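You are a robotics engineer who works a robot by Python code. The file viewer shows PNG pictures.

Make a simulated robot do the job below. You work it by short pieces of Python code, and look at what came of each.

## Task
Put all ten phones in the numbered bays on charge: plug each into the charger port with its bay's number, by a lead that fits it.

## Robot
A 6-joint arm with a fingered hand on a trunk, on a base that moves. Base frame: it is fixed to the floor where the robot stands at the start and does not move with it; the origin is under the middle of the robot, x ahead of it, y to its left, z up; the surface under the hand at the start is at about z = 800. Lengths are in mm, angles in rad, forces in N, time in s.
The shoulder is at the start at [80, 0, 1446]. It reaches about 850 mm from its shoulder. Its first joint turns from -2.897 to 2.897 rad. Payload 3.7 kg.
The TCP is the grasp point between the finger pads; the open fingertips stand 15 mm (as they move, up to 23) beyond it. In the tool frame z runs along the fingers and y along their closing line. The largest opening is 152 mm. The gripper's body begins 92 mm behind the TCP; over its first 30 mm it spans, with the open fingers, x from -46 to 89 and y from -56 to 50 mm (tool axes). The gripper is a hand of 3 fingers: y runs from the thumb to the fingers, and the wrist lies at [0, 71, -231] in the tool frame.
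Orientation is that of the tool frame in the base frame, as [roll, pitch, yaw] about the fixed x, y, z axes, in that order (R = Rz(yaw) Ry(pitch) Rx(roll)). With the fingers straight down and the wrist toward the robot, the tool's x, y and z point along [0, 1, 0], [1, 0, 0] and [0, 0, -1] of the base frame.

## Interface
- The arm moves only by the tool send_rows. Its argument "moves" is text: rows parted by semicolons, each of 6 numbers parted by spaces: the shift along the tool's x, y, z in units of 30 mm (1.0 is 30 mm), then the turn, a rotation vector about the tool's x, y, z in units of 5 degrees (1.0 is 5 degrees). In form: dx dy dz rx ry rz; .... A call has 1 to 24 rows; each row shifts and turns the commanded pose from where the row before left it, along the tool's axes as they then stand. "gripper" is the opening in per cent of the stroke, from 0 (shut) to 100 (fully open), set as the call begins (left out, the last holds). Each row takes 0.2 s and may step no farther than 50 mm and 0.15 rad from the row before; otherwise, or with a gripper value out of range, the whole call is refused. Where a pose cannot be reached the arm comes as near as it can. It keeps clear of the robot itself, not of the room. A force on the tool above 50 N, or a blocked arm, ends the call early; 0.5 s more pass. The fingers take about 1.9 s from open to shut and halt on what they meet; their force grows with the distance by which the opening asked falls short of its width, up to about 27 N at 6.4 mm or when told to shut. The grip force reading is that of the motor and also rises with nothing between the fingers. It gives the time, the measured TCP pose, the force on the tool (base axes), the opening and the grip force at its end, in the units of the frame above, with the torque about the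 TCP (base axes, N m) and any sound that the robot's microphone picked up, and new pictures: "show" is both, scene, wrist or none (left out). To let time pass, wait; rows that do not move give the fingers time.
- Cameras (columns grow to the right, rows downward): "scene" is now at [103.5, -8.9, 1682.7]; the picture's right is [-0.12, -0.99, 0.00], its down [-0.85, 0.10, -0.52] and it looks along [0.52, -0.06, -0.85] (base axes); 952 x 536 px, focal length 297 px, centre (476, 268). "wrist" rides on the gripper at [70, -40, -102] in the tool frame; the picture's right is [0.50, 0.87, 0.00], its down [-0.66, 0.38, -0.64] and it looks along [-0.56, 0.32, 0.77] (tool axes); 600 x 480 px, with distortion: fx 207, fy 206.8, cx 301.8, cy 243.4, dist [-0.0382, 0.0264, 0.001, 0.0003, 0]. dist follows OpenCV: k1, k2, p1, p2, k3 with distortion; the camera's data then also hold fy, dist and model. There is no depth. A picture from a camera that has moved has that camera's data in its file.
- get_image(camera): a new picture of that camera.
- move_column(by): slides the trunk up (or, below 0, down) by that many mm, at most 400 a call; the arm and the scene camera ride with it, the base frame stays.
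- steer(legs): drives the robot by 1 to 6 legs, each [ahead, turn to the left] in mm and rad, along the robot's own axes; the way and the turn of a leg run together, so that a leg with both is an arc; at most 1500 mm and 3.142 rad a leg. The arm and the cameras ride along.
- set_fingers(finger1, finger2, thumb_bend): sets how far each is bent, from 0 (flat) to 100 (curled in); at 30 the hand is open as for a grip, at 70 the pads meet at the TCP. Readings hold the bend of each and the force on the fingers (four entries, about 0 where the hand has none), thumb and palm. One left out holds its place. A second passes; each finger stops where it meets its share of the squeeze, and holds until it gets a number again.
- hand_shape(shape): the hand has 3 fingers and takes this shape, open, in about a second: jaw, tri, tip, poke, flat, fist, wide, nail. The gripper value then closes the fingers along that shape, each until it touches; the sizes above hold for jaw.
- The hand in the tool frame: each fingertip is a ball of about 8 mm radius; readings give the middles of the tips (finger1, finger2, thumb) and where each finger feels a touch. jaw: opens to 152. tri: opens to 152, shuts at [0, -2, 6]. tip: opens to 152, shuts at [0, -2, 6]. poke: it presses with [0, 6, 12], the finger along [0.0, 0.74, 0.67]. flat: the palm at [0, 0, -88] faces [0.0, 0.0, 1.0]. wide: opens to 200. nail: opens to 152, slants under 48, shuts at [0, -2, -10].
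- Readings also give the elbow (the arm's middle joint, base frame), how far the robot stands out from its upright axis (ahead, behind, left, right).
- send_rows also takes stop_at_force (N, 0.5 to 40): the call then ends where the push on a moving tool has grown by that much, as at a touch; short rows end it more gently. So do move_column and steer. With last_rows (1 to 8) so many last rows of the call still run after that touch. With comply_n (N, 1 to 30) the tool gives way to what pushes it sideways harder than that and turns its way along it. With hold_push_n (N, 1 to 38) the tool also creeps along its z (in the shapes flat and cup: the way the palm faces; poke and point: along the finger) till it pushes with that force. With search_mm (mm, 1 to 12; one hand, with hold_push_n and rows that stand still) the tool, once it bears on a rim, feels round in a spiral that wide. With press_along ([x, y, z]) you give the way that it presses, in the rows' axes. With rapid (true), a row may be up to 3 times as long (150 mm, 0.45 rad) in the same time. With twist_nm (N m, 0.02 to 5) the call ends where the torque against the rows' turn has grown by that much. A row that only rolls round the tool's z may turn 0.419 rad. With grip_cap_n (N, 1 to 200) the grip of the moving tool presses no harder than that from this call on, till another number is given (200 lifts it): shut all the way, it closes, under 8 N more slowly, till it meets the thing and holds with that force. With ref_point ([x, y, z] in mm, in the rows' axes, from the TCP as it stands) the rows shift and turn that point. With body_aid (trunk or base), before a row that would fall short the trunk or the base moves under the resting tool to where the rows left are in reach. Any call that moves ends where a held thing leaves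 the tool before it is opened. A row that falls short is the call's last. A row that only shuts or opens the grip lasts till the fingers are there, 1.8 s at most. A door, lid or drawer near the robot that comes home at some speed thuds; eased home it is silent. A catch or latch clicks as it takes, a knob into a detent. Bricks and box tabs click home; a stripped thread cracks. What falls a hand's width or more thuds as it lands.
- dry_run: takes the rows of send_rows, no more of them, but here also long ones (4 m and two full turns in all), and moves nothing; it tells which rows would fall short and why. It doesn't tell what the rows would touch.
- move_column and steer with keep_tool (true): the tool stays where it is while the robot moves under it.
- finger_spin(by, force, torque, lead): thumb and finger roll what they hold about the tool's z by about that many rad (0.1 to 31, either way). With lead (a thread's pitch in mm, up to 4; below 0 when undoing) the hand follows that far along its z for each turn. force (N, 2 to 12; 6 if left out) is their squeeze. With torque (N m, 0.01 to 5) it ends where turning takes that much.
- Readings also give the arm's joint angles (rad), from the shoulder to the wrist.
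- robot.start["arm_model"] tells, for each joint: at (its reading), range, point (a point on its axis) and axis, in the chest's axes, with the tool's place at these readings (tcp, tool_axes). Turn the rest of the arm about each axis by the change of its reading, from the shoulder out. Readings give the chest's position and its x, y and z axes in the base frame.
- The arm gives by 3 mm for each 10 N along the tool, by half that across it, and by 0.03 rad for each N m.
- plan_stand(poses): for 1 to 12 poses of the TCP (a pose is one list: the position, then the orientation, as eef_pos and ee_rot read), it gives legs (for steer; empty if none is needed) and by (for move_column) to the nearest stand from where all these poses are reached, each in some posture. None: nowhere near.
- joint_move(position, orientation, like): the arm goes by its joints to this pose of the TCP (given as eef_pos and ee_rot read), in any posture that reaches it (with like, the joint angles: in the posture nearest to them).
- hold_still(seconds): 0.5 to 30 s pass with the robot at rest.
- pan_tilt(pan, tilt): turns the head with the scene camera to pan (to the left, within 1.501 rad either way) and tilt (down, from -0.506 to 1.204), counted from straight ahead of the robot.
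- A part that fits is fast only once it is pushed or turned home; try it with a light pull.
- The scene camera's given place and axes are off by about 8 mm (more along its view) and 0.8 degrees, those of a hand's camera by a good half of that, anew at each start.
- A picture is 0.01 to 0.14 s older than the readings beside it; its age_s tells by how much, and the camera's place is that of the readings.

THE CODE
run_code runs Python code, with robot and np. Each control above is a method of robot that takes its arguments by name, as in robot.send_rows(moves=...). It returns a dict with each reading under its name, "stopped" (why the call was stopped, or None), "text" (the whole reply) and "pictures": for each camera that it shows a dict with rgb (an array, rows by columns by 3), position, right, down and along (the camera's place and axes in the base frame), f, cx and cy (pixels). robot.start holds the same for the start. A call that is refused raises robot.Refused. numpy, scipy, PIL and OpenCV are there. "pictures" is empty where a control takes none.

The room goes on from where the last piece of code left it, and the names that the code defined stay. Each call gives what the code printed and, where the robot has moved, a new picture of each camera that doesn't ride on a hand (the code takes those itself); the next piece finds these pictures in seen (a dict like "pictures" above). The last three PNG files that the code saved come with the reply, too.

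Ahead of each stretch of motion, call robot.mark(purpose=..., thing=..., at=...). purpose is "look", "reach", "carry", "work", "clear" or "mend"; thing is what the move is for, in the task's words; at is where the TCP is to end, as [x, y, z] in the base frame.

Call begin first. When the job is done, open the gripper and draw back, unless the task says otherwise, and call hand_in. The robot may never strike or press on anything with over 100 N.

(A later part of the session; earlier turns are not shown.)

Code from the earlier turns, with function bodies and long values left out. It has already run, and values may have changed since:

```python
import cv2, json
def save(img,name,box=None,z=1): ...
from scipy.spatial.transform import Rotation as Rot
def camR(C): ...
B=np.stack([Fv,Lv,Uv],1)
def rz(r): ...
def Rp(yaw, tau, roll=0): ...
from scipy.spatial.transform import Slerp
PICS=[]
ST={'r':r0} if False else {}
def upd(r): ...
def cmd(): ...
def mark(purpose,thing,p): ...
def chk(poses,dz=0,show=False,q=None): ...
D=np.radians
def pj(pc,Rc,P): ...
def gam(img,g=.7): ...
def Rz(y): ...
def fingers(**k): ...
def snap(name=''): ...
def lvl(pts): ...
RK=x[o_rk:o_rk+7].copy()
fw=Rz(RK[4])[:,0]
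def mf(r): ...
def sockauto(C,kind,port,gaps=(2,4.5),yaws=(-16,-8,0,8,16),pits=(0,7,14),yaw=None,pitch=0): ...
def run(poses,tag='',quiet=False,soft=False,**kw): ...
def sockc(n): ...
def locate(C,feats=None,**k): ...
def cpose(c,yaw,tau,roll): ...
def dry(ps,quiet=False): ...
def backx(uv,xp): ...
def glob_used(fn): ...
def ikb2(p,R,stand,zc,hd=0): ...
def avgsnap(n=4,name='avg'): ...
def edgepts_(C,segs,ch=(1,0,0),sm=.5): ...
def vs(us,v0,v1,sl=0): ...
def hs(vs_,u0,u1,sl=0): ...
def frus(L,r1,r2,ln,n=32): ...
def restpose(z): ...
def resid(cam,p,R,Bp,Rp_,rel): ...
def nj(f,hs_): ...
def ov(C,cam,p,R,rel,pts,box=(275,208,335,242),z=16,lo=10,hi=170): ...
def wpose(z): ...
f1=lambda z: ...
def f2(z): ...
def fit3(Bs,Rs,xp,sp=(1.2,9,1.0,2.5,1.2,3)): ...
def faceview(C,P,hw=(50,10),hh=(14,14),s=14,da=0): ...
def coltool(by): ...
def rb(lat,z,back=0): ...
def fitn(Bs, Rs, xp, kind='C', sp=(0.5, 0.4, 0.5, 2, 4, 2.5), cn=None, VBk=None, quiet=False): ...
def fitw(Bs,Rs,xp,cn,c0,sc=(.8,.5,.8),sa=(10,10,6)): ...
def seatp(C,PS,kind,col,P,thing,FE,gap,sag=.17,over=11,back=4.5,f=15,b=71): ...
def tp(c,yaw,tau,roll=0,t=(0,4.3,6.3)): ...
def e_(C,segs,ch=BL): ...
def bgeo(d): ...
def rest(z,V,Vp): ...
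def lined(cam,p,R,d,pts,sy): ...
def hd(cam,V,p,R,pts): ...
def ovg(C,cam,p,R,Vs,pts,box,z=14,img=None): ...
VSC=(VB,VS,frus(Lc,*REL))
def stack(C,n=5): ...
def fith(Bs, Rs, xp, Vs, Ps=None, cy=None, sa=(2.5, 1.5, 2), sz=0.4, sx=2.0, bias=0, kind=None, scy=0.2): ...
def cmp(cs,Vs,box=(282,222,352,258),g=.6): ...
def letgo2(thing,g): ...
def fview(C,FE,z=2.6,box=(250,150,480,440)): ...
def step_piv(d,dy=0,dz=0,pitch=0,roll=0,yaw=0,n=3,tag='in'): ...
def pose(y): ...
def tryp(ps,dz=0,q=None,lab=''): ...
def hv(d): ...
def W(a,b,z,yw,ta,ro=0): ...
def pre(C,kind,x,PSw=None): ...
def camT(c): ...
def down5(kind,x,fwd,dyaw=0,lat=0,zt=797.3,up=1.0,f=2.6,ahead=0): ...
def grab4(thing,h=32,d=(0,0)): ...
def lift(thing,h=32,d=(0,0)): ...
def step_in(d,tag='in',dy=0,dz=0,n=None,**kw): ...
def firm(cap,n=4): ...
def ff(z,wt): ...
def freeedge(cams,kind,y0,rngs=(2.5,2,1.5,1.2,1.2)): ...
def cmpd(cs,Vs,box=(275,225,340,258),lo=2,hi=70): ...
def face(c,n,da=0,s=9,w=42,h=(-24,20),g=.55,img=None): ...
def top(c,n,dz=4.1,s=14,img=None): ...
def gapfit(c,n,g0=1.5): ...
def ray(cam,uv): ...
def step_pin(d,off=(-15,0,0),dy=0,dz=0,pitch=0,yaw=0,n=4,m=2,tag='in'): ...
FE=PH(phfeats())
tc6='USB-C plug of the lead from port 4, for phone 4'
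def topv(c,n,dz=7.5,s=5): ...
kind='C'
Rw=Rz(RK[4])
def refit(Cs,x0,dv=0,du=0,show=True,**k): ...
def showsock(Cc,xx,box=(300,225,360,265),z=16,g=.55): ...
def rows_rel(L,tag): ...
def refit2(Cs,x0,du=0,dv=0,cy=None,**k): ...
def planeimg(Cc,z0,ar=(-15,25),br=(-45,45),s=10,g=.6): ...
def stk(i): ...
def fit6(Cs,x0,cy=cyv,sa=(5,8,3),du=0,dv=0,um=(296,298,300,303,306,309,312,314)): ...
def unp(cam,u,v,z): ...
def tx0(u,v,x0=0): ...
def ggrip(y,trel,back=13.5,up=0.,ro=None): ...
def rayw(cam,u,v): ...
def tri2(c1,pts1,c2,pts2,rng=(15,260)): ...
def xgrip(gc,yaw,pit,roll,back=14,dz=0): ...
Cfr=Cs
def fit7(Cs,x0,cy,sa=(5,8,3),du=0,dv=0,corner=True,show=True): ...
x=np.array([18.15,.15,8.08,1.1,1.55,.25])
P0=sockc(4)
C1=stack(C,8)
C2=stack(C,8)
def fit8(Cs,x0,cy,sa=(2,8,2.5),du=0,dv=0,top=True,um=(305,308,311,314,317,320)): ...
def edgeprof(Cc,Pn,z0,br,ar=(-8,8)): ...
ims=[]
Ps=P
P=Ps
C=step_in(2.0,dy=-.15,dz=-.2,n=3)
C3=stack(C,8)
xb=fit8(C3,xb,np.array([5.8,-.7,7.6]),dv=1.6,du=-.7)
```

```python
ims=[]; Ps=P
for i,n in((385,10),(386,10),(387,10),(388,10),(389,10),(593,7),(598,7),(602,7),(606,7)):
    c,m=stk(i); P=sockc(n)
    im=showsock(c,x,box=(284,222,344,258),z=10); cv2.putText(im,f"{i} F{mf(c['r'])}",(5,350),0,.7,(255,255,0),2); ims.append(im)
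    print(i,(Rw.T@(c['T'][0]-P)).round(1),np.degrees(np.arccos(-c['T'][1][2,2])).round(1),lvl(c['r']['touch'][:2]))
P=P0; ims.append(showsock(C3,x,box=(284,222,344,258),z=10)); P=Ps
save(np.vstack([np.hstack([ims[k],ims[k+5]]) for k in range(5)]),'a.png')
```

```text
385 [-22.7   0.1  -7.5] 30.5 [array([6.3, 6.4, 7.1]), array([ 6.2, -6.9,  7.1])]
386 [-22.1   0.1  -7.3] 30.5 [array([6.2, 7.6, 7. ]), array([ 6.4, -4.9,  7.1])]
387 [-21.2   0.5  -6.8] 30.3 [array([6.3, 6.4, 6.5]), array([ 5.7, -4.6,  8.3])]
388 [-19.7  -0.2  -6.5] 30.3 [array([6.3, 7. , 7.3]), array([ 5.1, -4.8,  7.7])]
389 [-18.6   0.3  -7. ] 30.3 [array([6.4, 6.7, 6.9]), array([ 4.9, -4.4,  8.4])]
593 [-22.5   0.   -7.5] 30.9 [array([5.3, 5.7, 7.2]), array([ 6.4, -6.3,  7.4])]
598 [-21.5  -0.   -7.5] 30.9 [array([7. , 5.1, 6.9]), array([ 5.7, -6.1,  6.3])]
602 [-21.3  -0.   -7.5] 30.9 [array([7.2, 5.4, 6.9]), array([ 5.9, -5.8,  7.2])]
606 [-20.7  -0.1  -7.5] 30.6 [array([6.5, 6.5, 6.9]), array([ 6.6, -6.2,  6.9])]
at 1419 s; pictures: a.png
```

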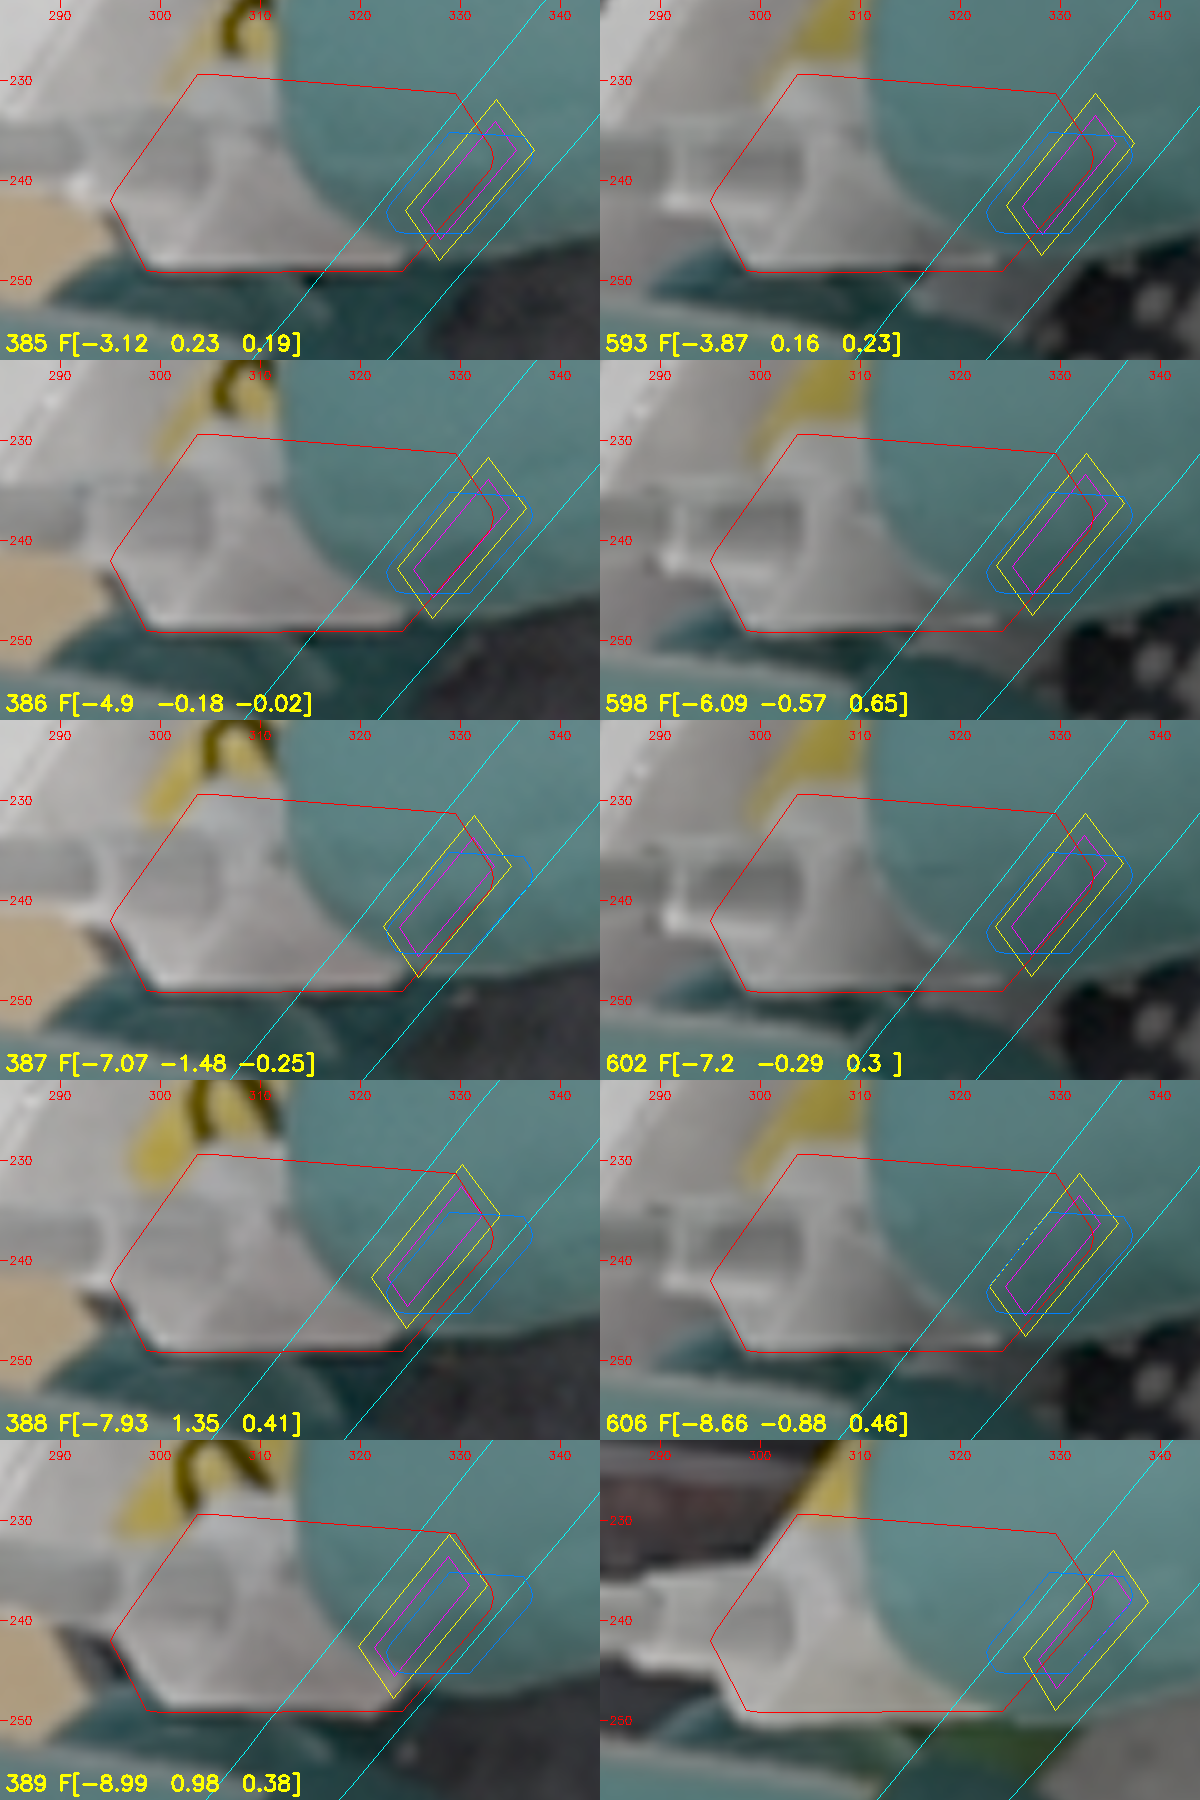

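```python
def faceimg(c,Pn,a0=0,s=16,hw=12,hh=8):
    cam=c['cam']; b=np.arange(hw,-hw,-1/s); z=np.arange(hh,-hh,-1/s); Z_,B_=np.meshgrid(z,b,indexing='ij')
    Q=Pn+np.stack([np.full_like(Z_,a0),B_,Z_],-1).reshape(-1,3)@Rw.T; uv=pj(cam['position'],camR(cam),Q).reshape(*Z_.shape,2).astype(np.float32)
    im=cv2.remap(gam(c['rgb'],.7).astype(np.uint8),uv[...,0],uv[...,1],cv2.INTER_CUBIC)
    cv2.rectangle(im,(int((hw-5.3)*s),int((hh-2.3)*s)),(int((hw+5.3)*s),int((hh+2.3)*s)),(255,255,0),1); cv2.drawMarker(im,(hw*s,hh*s),(255,0,0),cv2.MARKER_CROSS,14,1); return im
cands=[]
for i,c in enumerate(PICS):
    if c['name']=='avg' or 'cam' not in c or 'T' not in c or i<700: continue
    cam=c['cam']; v=P0-cam['position']; dd=np.linalg.norm(v); q=camR(cam).T@v
    if q[2]<=0 or v[0]/dd<.35 or dd>260: continue
    uv=pj(cam['position'],camR(cam),P0[None])[0]
    if not(15<uv[0]<585 and 15<uv[1]<465): continue
    px=c['rgb'][int(uv[1])-9:int(uv[1])+10,int(uv[0])-9:int(uv[0])+10].reshape(-1,3).astype(float); gr=((px[:,1]>px[:,0]*1.25)&(px[:,1]>px[:,2]*1.25)).mean()
    if gr>.3: cands.append((i,c['name'],(v/dd).round(2),round(dd),round(gr,2)))
for t in cands: print(t)
```

```text
(787, 'in', array([ 0.39, -0.89, -0.22]), 258, np.float64(0.45))
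(796, 'in', array([ 0.39, -0.89, -0.22]), 258, np.float64(0.41))
(897, 'near', array([ 0.56, -0.75, -0.36]), 190, np.float64(0.36))
(903, 'trim', array([ 0.56, -0.75, -0.35]), 192, np.float64(0.38))
(904, 'in', array([ 0.55, -0.76, -0.35]), 190, np.float64(0.48))
(910, 'in', array([ 0.53, -0.77, -0.35]), 189, np.float64(0.49))
(925, 'in', array([ 0.61, -0.71, -0.34]), 181, np.float64(0.54))
(972, 'front5', array([ 0.91,  0.1 , -0.4 ]), 149, np.float64(0.34))
(991, 'near', array([ 0.88,  0.15, -0.45]), 136, np.float64(0.34))
(1000, 'in', array([ 0.87,  0.15, -0.47]), 130, np.float64(0.32))
(1009, 'in', array([ 0.86,  0.16, -0.48]), 125, np.float64(0.31))
(1024, 'after5', array([ 0.83,  0.11, -0.54]), 145, np.float64(0.34))
(1033, 'hang5', array([ 0.84,  0.11, -0.54]), 144, np.float64(0.34))
(1034, 'pads', array([ 0.82,  0.11, -0.56]), 128, np.float64(0.32))
(1035, 'pads', array([ 0.82,  0.11, -0.56]), 130, np.float64(0.32))
(1036, 'pads', array([ 0.82,  0.11, -0.57]), 129, np.float64(0.32))
(1037, 'pads', array([ 0.77,  0.11, -0.63]), 131, np.float64(0.32))
(1038, 'after5', array([ 0.82,  0.1 , -0.57]), 159, np.float64(0.34))
(1168, 'hover2', array([ 0.75, -0.66, -0.03]), 175, np.float64(0.58))
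at 1419 s; pictures: none, as the robot has not moved
```

```python
ims=[]
for i in(897,904,972,991,1000,1009,1033,1036,1038,1168,787,925):
    c,m=stk(i); im=faceimg(c,P0); cv2.putText(im,f"{i} n{m}",(5,20),0,.6,(255,255,0),2); ims.append(im)
save(np.vstack([np.hstack(ims[k:k+4]) for k in(0,4,8)]),'a.png')
```

```text
at 1419 s; pictures: a.png
```

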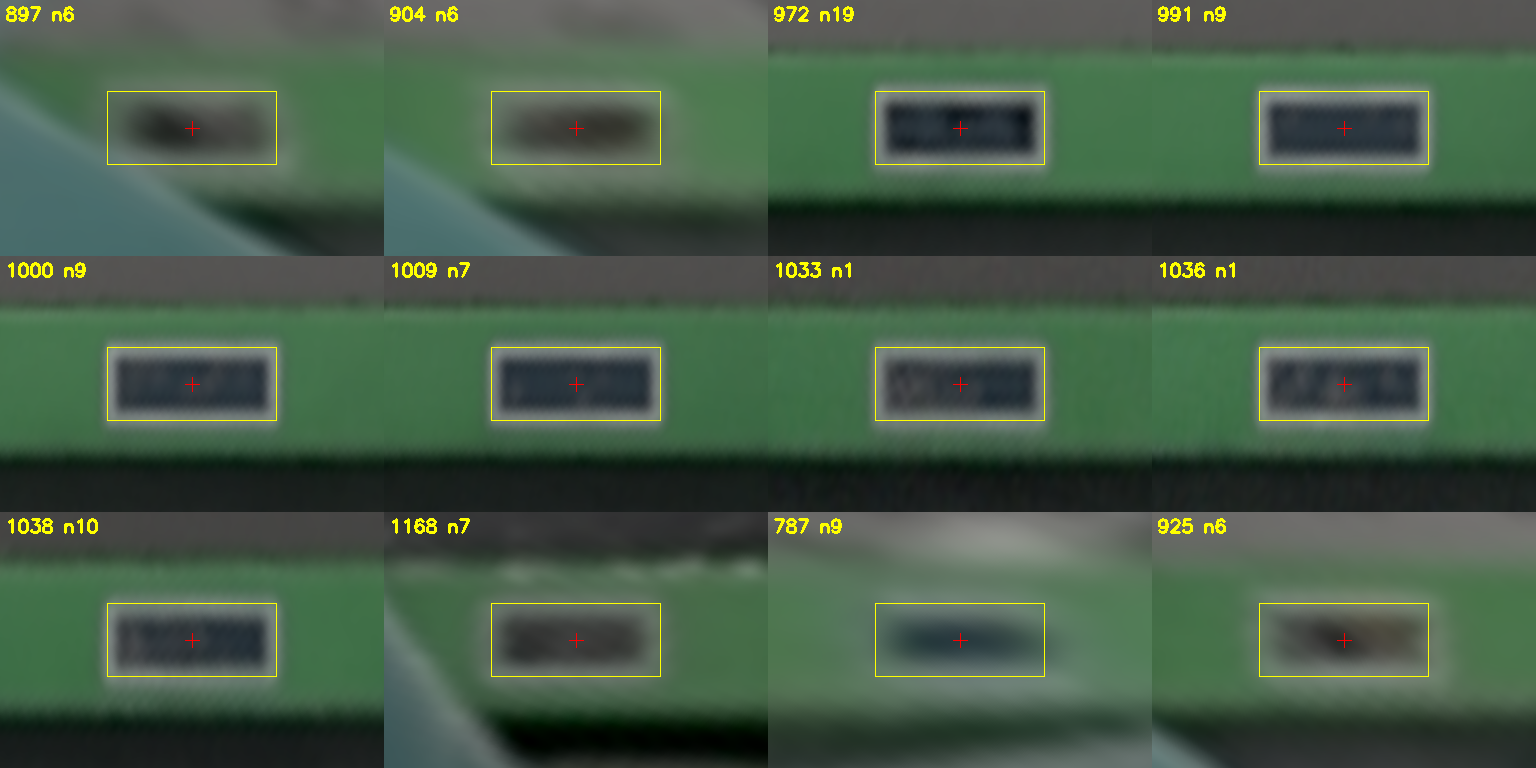

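```python
P=P0
C=rows_rel([(0,-.25,.5),(.1,-.5,1.0),(.3,-.55,1.3),(.8,-.55,1.3),(1.3,-.55,1.3)]+[(1.3,-.55,1.3)]*3,'in'); C4=stack(C,8)
xb=fit8(C4,xb,np.array([5.8,np.mean(lvl(ST['r']['touch'][:2]),0)[1]*.5-.35,7.6]),dv=1.8,du=-.7)
save(np.vstack([showsock(c,x,box=(284,222,344,258),z=14) for c in(C3,C4)]),'b.png')
```

```text
F [-4.85 -1.06 -0.03] T [ 0.01 -0.08 -0.02] acts at y,z [-4. 17.]
None [16.3, 16.8] [73.0, 72.0] [array([5.2, 4.9, 7.8]), array([ 6.2, -7.5,  7.3])] [array([ 0.2, 13.5, 13.6]), array([  2.2, -14.4,  12.2])]
tip-port (fwd,left,up) [ 2.16 -0.27 -0.03] angle (roll,-pitch,yaw) [ 0.06  0.86 -0.58]
noise 3.5303647505584155
[18.3  -0.36  7.45  2.99 -0.45  1.52  0.43] tip [24.59 -0.03  7.4 ] [0.33 0.66 0.58] was [24.49 -0.13  7.81] [-0.2 -0.  -0.1  0.2  0.3 -0.2 -0.2  0.1 -0.2  0.  -0.2 -0.1 -0.   0.   0.1  0.1 -0.   0.   0.1  0.  -0.   0.3] [-0.1  0.   0.1  0.7 -0.1  0.2  0.1]
tip-port (fwd,left,up) [ 2.26 -0.58 -0.88] angle (roll,-pitch,yaw) [1.37 2.88 1.27]
at 1420 s; pictures: scene, a.png, b.png
```

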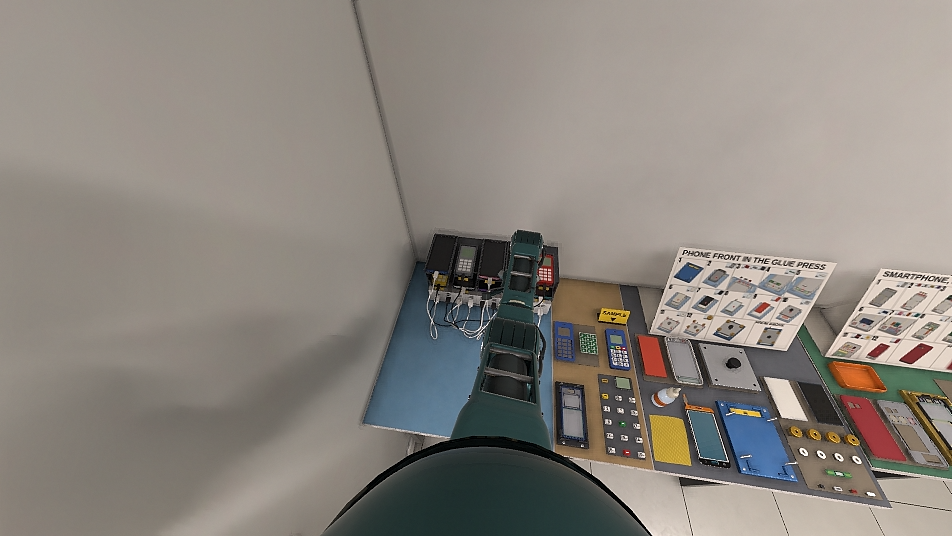

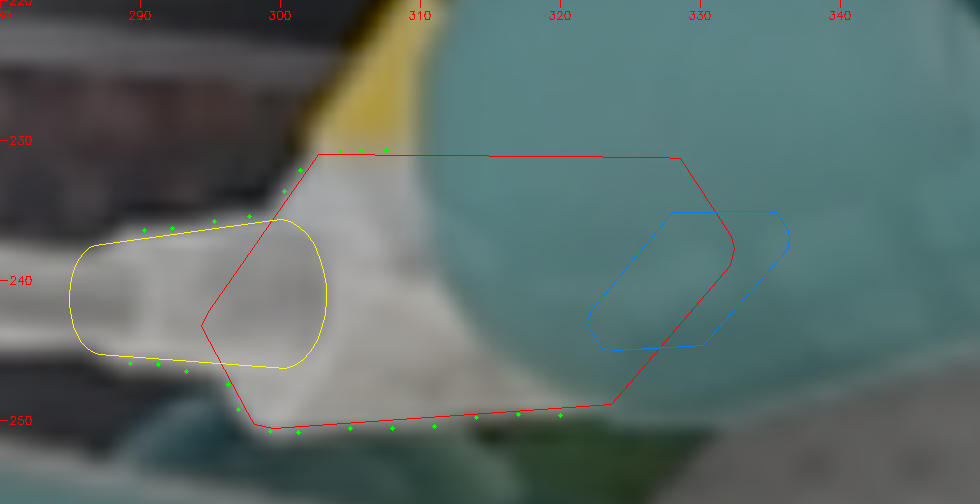

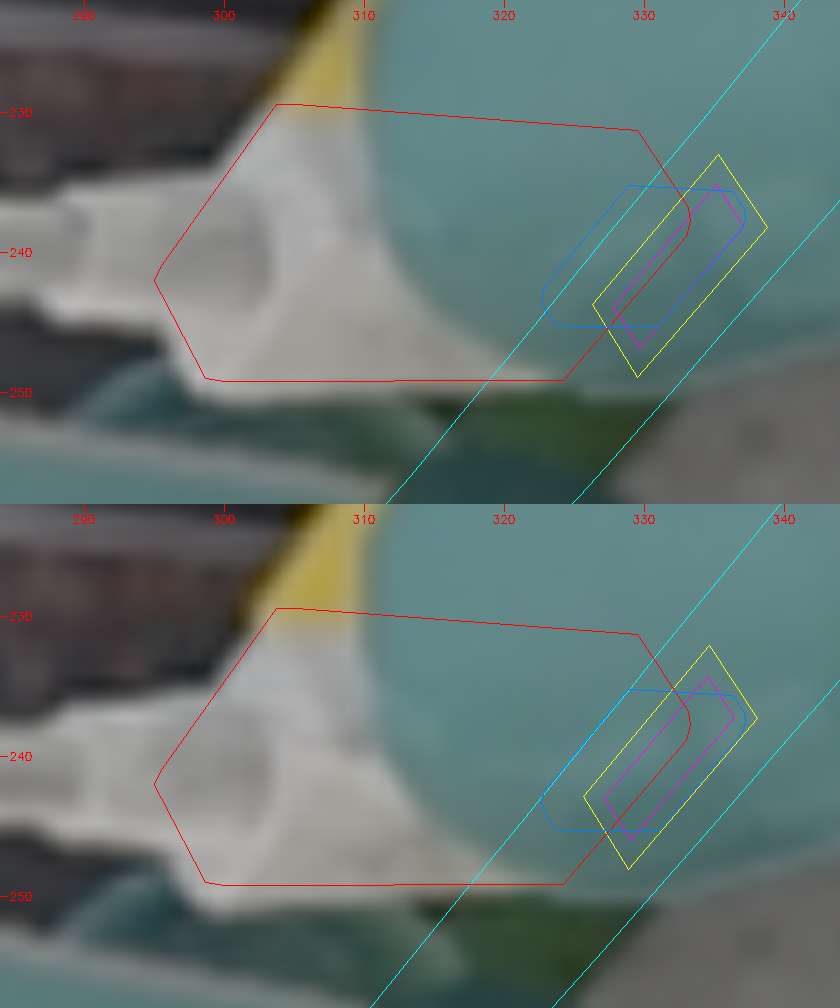

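```python
C=step_in(1.7,dy=-.15,dz=.3,n=3); C5=stack(C,8)
xb=fit8(C5,xb,np.array([5.6,np.mean(lvl(ST['r']['touch'][:2]),0)[1]*.5-.4,7.6]),dv=2.0,du=-.9)
save(np.vstack([showsock(c,x,box=(284,222,344,258),z=14) for c in(C4,C5)]),'b.png')
```

```text
F [-5.93 -1.88 -0.38] T [ 0.   -0.01 -0.01] acts at y,z [-2.  2.]
None [15.9, 17.5] [73.0, 72.0] [array([4. , 4.6, 8.5]), array([ 6.6, -7.3,  6.7])] [array([-0.1, 12.1, 14. ]), array([  2.2, -14.4,  12.2])]
tip-port (fwd,left,up) [ 2.85 -0.61 -0.01] angle (roll,-pitch,yaw) [ 0.04  0.91 -0.69]
noise 3.014667438402814
[17.78 -0.25  7.14  4.18 -2.96  0.32  0.37] tip [24.05  0.21  6.82] [0.33 0.6  0.51] was [24.59 -0.03  7.4 ] [ 0.  -0.1  0.  -0.4  0.   0.2 -0.1  0.4 -0.2  0.2  0.   0.1  0.   0.1  0.  -0.  -0.3 -0.1 -0.   0.   0.  -0.1] [ 0.3  0.3 -0.5  0.6 -0.3 -0.5 -0.4]
tip-port (fwd,left,up) [ 2.39 -0.67 -1.42] angle (roll,-pitch,yaw) [0.12 5.43 2.37]
at 1422 s; pictures: scene, a.png, b.png
```

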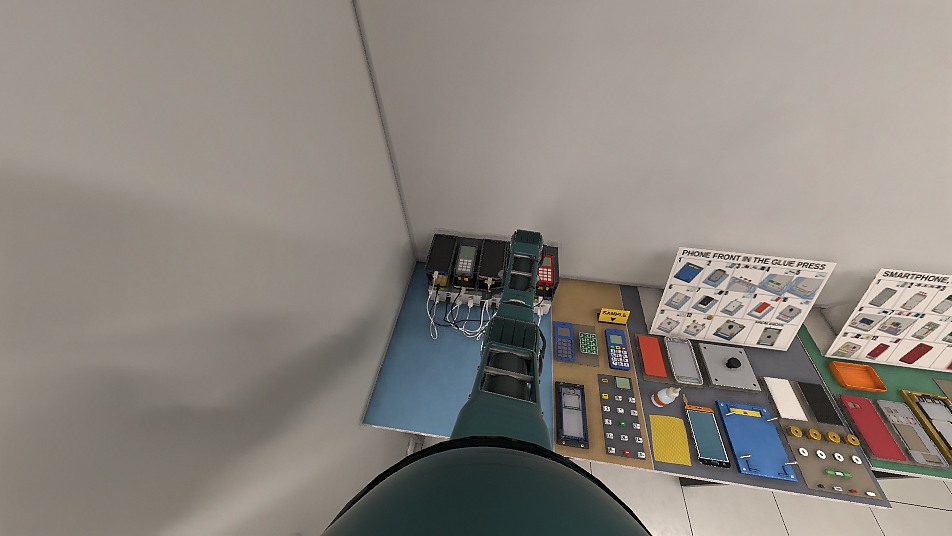

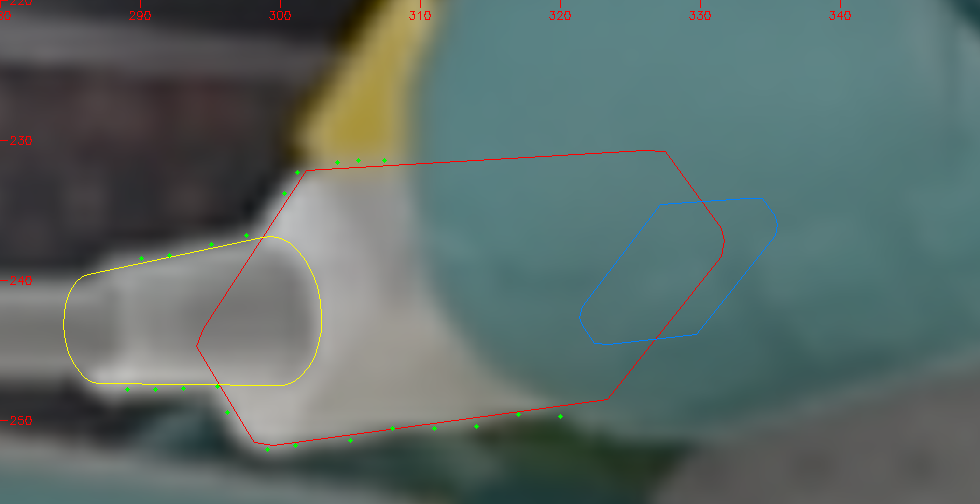

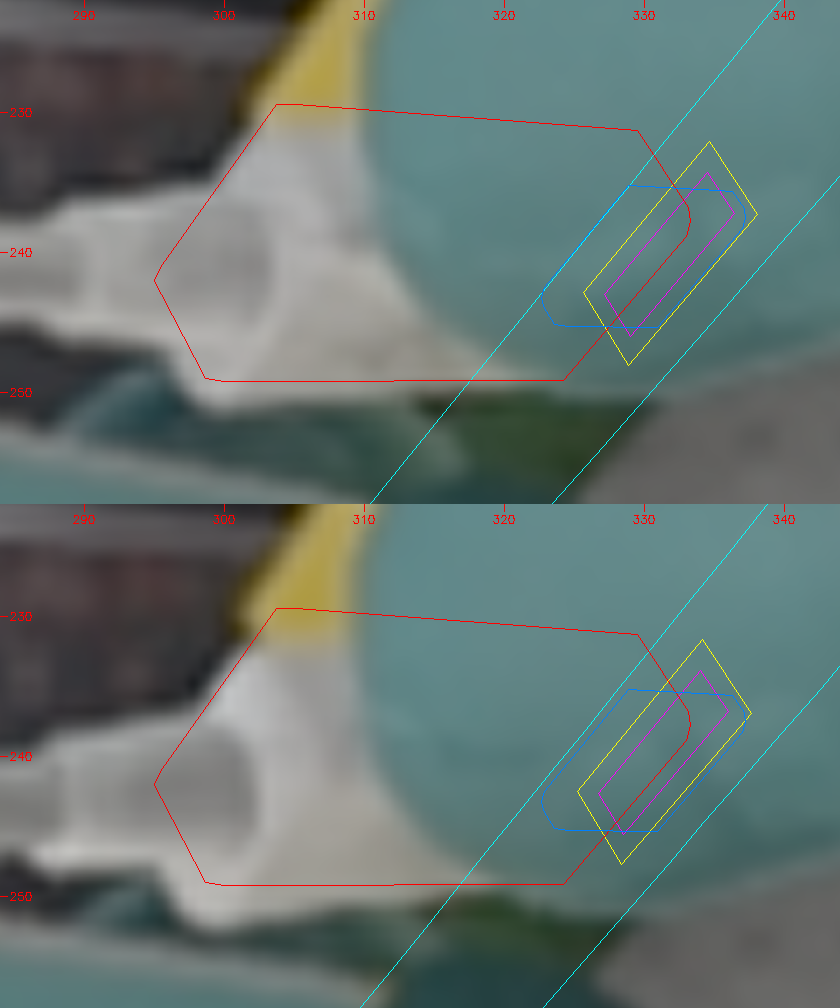

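```python
ims=[]; Ps=P
L_=[(stk(i)[0],n) for i,n in((838,1),(845,1),(851,1),(856,1),(897,3),(904,3),(910,3),(925,3))]+[(c,4) for c in(C1,C3,C4,C5)]+[(stk(i)[0],n) for i,n in((384,10),(385,10),(387,10),(389,10),(592,7),(593,7),(598,7),(606,7))]
for c,n in L_:
    P=sockc(n); im=planeimg(c,5.,ar=(-9,7),br=(-20,2),s=16,g=.55); cv2.putText(im,f"{n} F{mf(c['r'])[0]}",(5,25),0,.8,(255,255,0),2); ims.append(im)
P=Ps; save(np.vstack([np.hstack(ims[k:k+4]) for k in range(0,20,4)]),'a.png')
```

```text
at 1422 s; pictures: a.png
```

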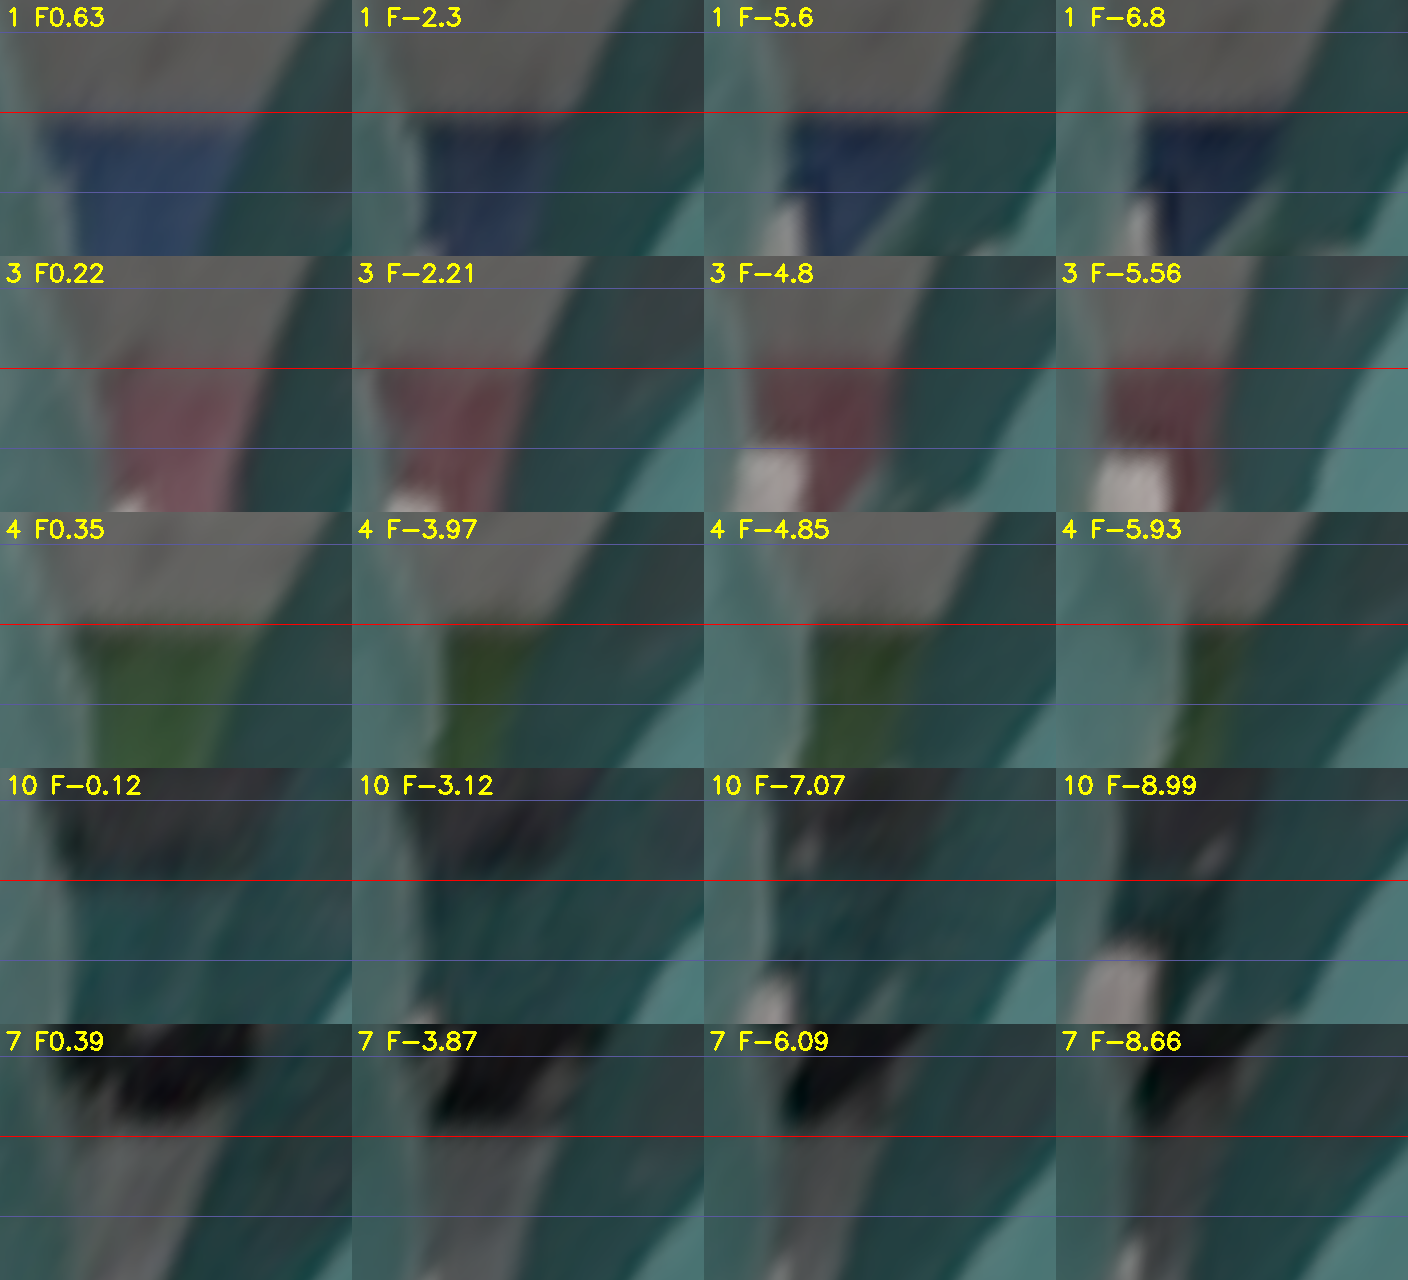

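```python
mark('mend',tc6,cmd()[0]-fw*3)
C=rows_rel([(-1,0,-.2),(-2,-.1,-.5),(-3,-.2,-.7)]+[(-3,-.2,-.7)]*3,'ease'); C6s=stack(C,8)
save(np.vstack([showsock(c,x,box=(284,222,344,258),z=14) for c in(C5,C6s)]),'b.png')
xb=fit8(C6s,xb,np.array([5.6,np.mean(lvl(ST['r']['touch'][:2]),0)[1]*.5-.5,7.6]),dv=2.4,du=-.9)
```

```text
F [-2.01 -1.61 -0.01] T [ 0.04 -0.02 -0.09] acts at y,z [-45.   8.]
None [14.7, 16.1] [73.0, 72.0] [array([5.4, 5.5, 8.9]), array([ 5.5, -7.1,  6.7])] [array([-0.1, 12.1, 14. ]), array([  2.2, -14.4,  12.2])]
tip-port (fwd,left,up) [ 2.83 -0.71 -0.57] angle (roll,-pitch,yaw) [ 0.06  0.75 -0.62]
noise 2.4484723754139632
[17.86  0.92  8.68  9.07  2.82  4.05  0.36] tip [24.07  1.91  8.99] [0.27 0.79 0.73] was [24.05  0.21  6.82] [-0.1 -0.1 -0.  -0.3 -0.   0.  -0.2  0.7 -0.2 -0.1  0.  -0.3 -0.4  0.1  0.1  0.1  0.1 -0.1  0.3  0.2  0.1  0.1] [-0.2  0.4 -0.6  2.4  0.7  1.5 -0.4]
tip-port (fwd,left,up) [2.54 0.95 0.17] angle (roll,-pitch,yaw) [ 4.2  -0.25  7.36]
at 1423 s; pictures: scene, b.png, a.png
```

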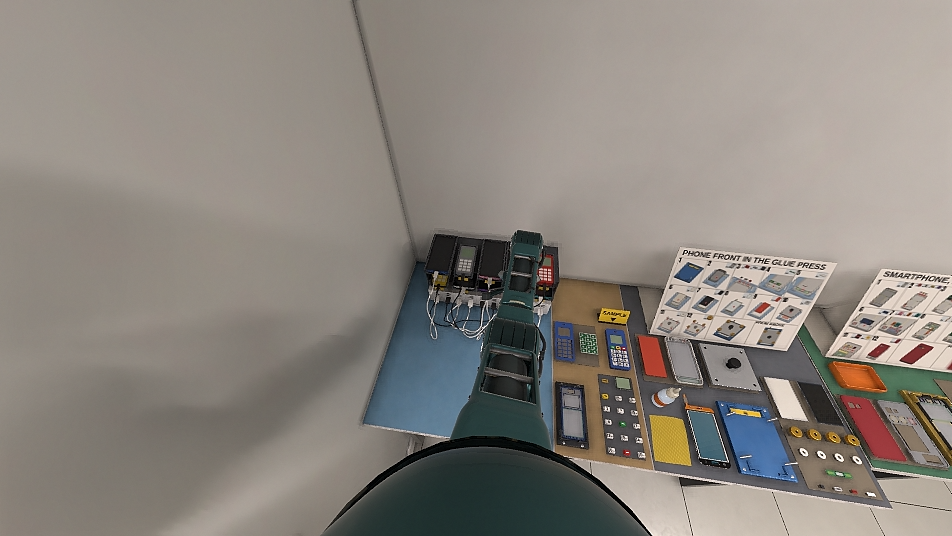

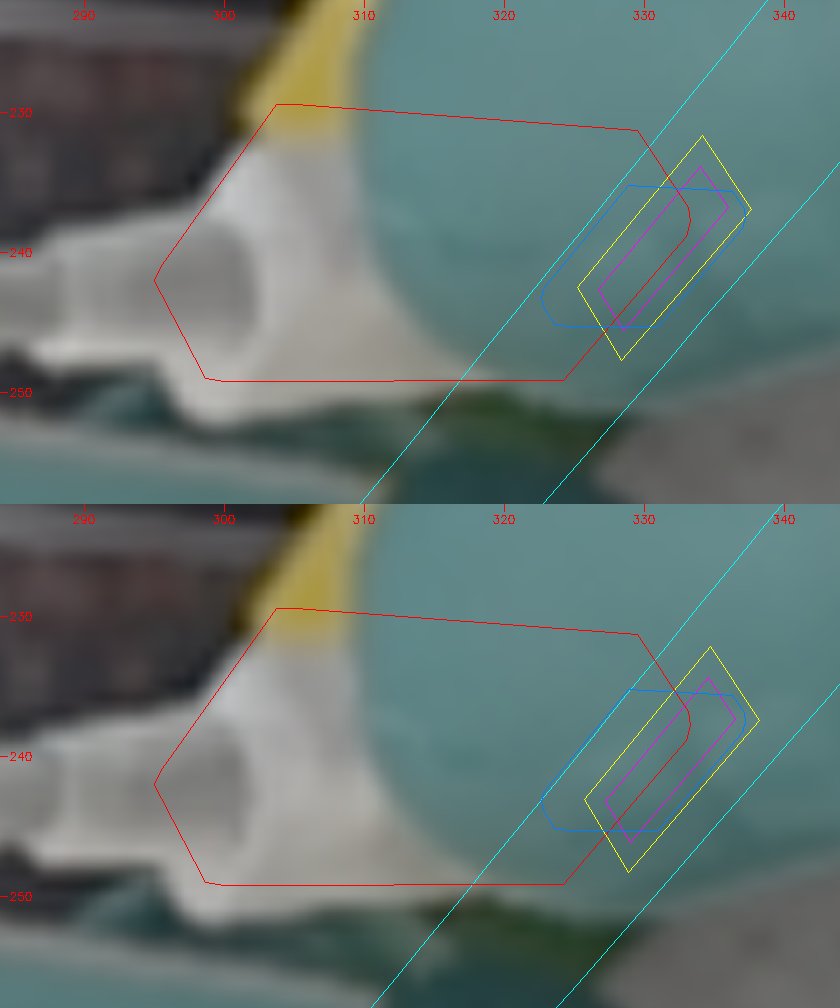

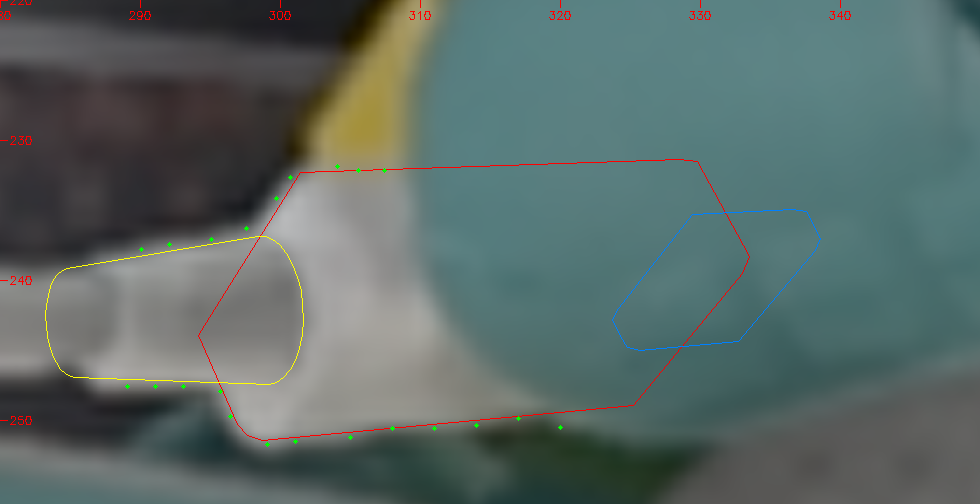

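```python
mark('work',tc6,cmd()[0]+Rw@[0,2.5,0])
C=step_pin(.6,off=(-1.5,0,0),yaw=-6.5,n=5,m=1); C7=stack(C,8)
save(np.vstack([showsock(c,x,box=(284,222,344,258),z=14) for c in(C6s,C7)]),'b.png')
xb=fit8(C7,np.array([17.8,.4,8,7,0,2]),np.array([5.6,np.mean(lvl(ST['r']['touch'][:2]),0)[1]*.5-.55,7.7]),dv=2.4,du=-.9,um=(305,308,311,314,317))
```

```text
F [-3.93 -1.44 -0.5 ] T [-0.   -0.02 -0.03] acts at y,z [-8.  6.]
None [14.9, 16.4] [74.0, 71.0] [array([4.9, 4.3, 9.3]), array([ 7.3, -8.1,  6.4])] [array([-0.9, 11.6, 15. ]), array([  2.4, -13.9,  12.7])]
tip-port (fwd,left,up) [ 3.05 -1.79 -0.67] angle (roll,-pitch,yaw) [ 0.01  0.84 -6.92]
[array([-7.4, 35.1, 18.1]), array([-17.3, -34.7,  18.6])] [array([-15.7,   4.9,   1.2]), array([-15.2,  -7.7,  -1.8])]
noise 3.024395996859749
[17.99  0.88  7.41 10.66 -1.49  0.88  0.5 ] tip [24.18  2.04  7.24] [0.33 0.96 0.78] was [24.05  1.17  8.  ] [-0.3 -0.4 -0.5 -0.1  0.3  0.1  0.9 -4.5  0.4 -0.9  4.7  0.4 -0.4  0.3 -0.2 -0.1 -0.1  1.   0.1  0.1  0.2] [-0.2 -0.2  0.5  1.8 -0.2 -0.4  0.6]
tip-port (fwd,left,up) [ 2.99 -0.   -1.67] angle (roll,-pitch,yaw) [0.89 3.92 2.61]
at 1425 s; pictures: scene, b.png, a.png
```

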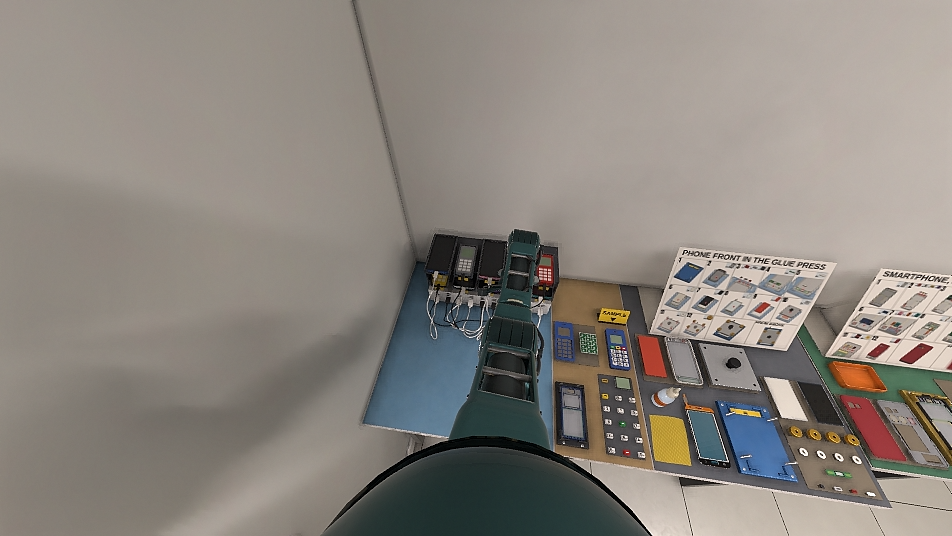

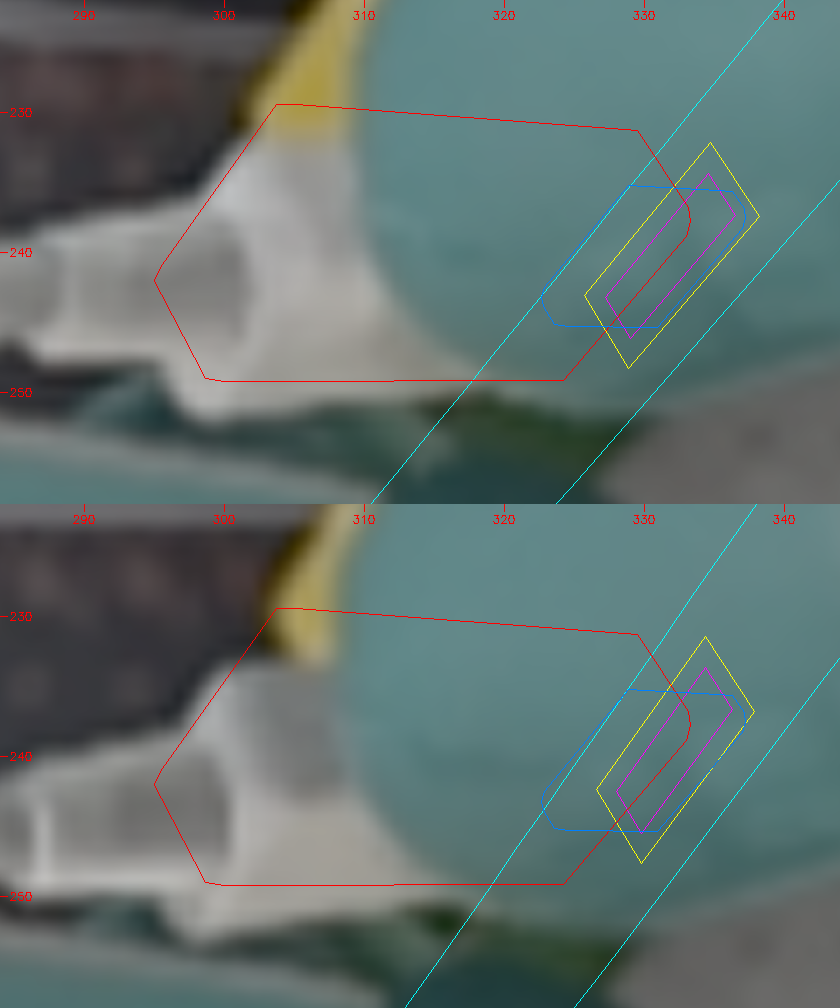

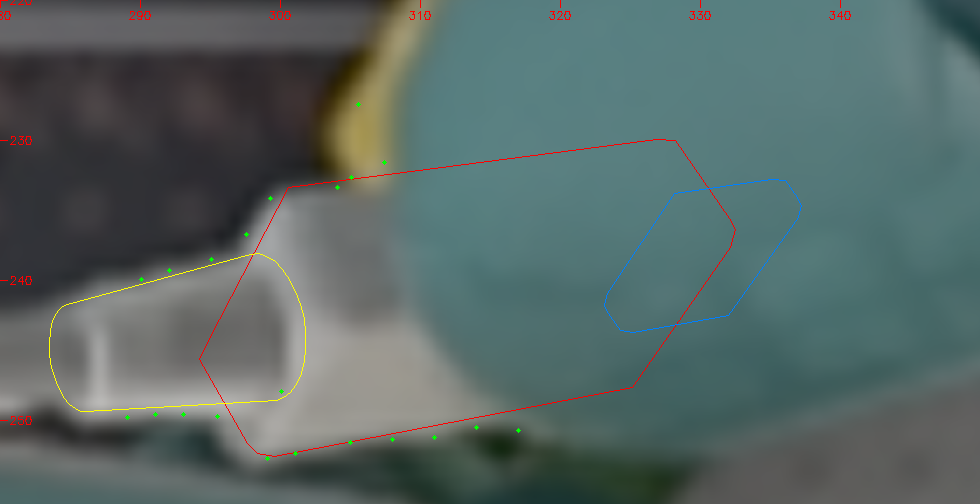

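```python
p,R=cmd(); Rend=Rz(RK[4])@Rp(0,D(30)); sl=Slerp([0,1],Rot.from_matrix([R,Rend]))
L=[((-.7,-.4,0),0),((-1.3,-.7,.5),0),((-2.5,-.7,7),0),((-7,-.9,17),.2),((-11,-1.5,25),.6),((-13,-2,29),1)]
ps=[(p+Rw@np.array(d),sl(s).as_matrix()) for d,s in L]; print(chk(ps)[:2]); assert dry(ps)
mark('clear',tc6,ps[-1][0]); r=run(ps,'let go',gripper=18,grip_cap_n=200)
r=fingers(finger1=63,finger2=63,thumb_bend=100)
if max(r['bend'][:2])>64.7: r=upd(robot.hold_still(seconds=.6)); print(r['bend'],rz(r))
C=snap('hang'); locate(C,FE); save(gam(C['rgb'],.8),'b.png',z=2)
y,PS=sockauto(C,kind,P,gaps=(3,4.5),yaws=(-10,-3,5),pits=(1,7,14))
```

```text
(np.float64(0.069), np.float64(0.0))
dry: ok
let go t 1427.4 stop None p [714.08 347.97 997.4 ] err [-0.83  2.18 -1.22] rerr [-0.4  -0.23  0.1 ] F [-0.46 -0.27 -0.1 ] ff [0.0, 0.1, 0.0, 0.0, 0.0, 0.0] zc 1475.6
fingers None [68.0, 68.0, 98.0] [(15.9, 1.8), (15.5, 1.5), (-27.3, -37.2)] [0.0, 0.1, 0.1, 0.0, 0.0, 0.0]
[63.0, 63.0, 100.0] [(21.7, 5.2), (21.9, 5.7), (-30.7, -40.1)]
locate2 [ 0.81  1.23 -0.36 -0.02  0.11  0.  ] sd [0.15 0.09 0.15] med 0.34 [('L3', 27), ('L4', 16), ('L8', 18), ('L9', 21), ('L10', 7), ('D5', 15), ('D6', 47), ('D7', 21), ('D8', 21), ('D9', 9), ('D10', 8)]
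[(np.float64(61.9), [5.4, -6.6, 17.0, 0.7, -0.2, 5.1]), (np.float64(43.5), [2.3, -11.7, 6.3, 0.6, -0.1, 4.7]), (np.float64(42.4), [1.5, -9.3, 13.4, 0.5, -0.1, 5.4])]
at 1429 s; pictures: scene, b.png, a.png
```

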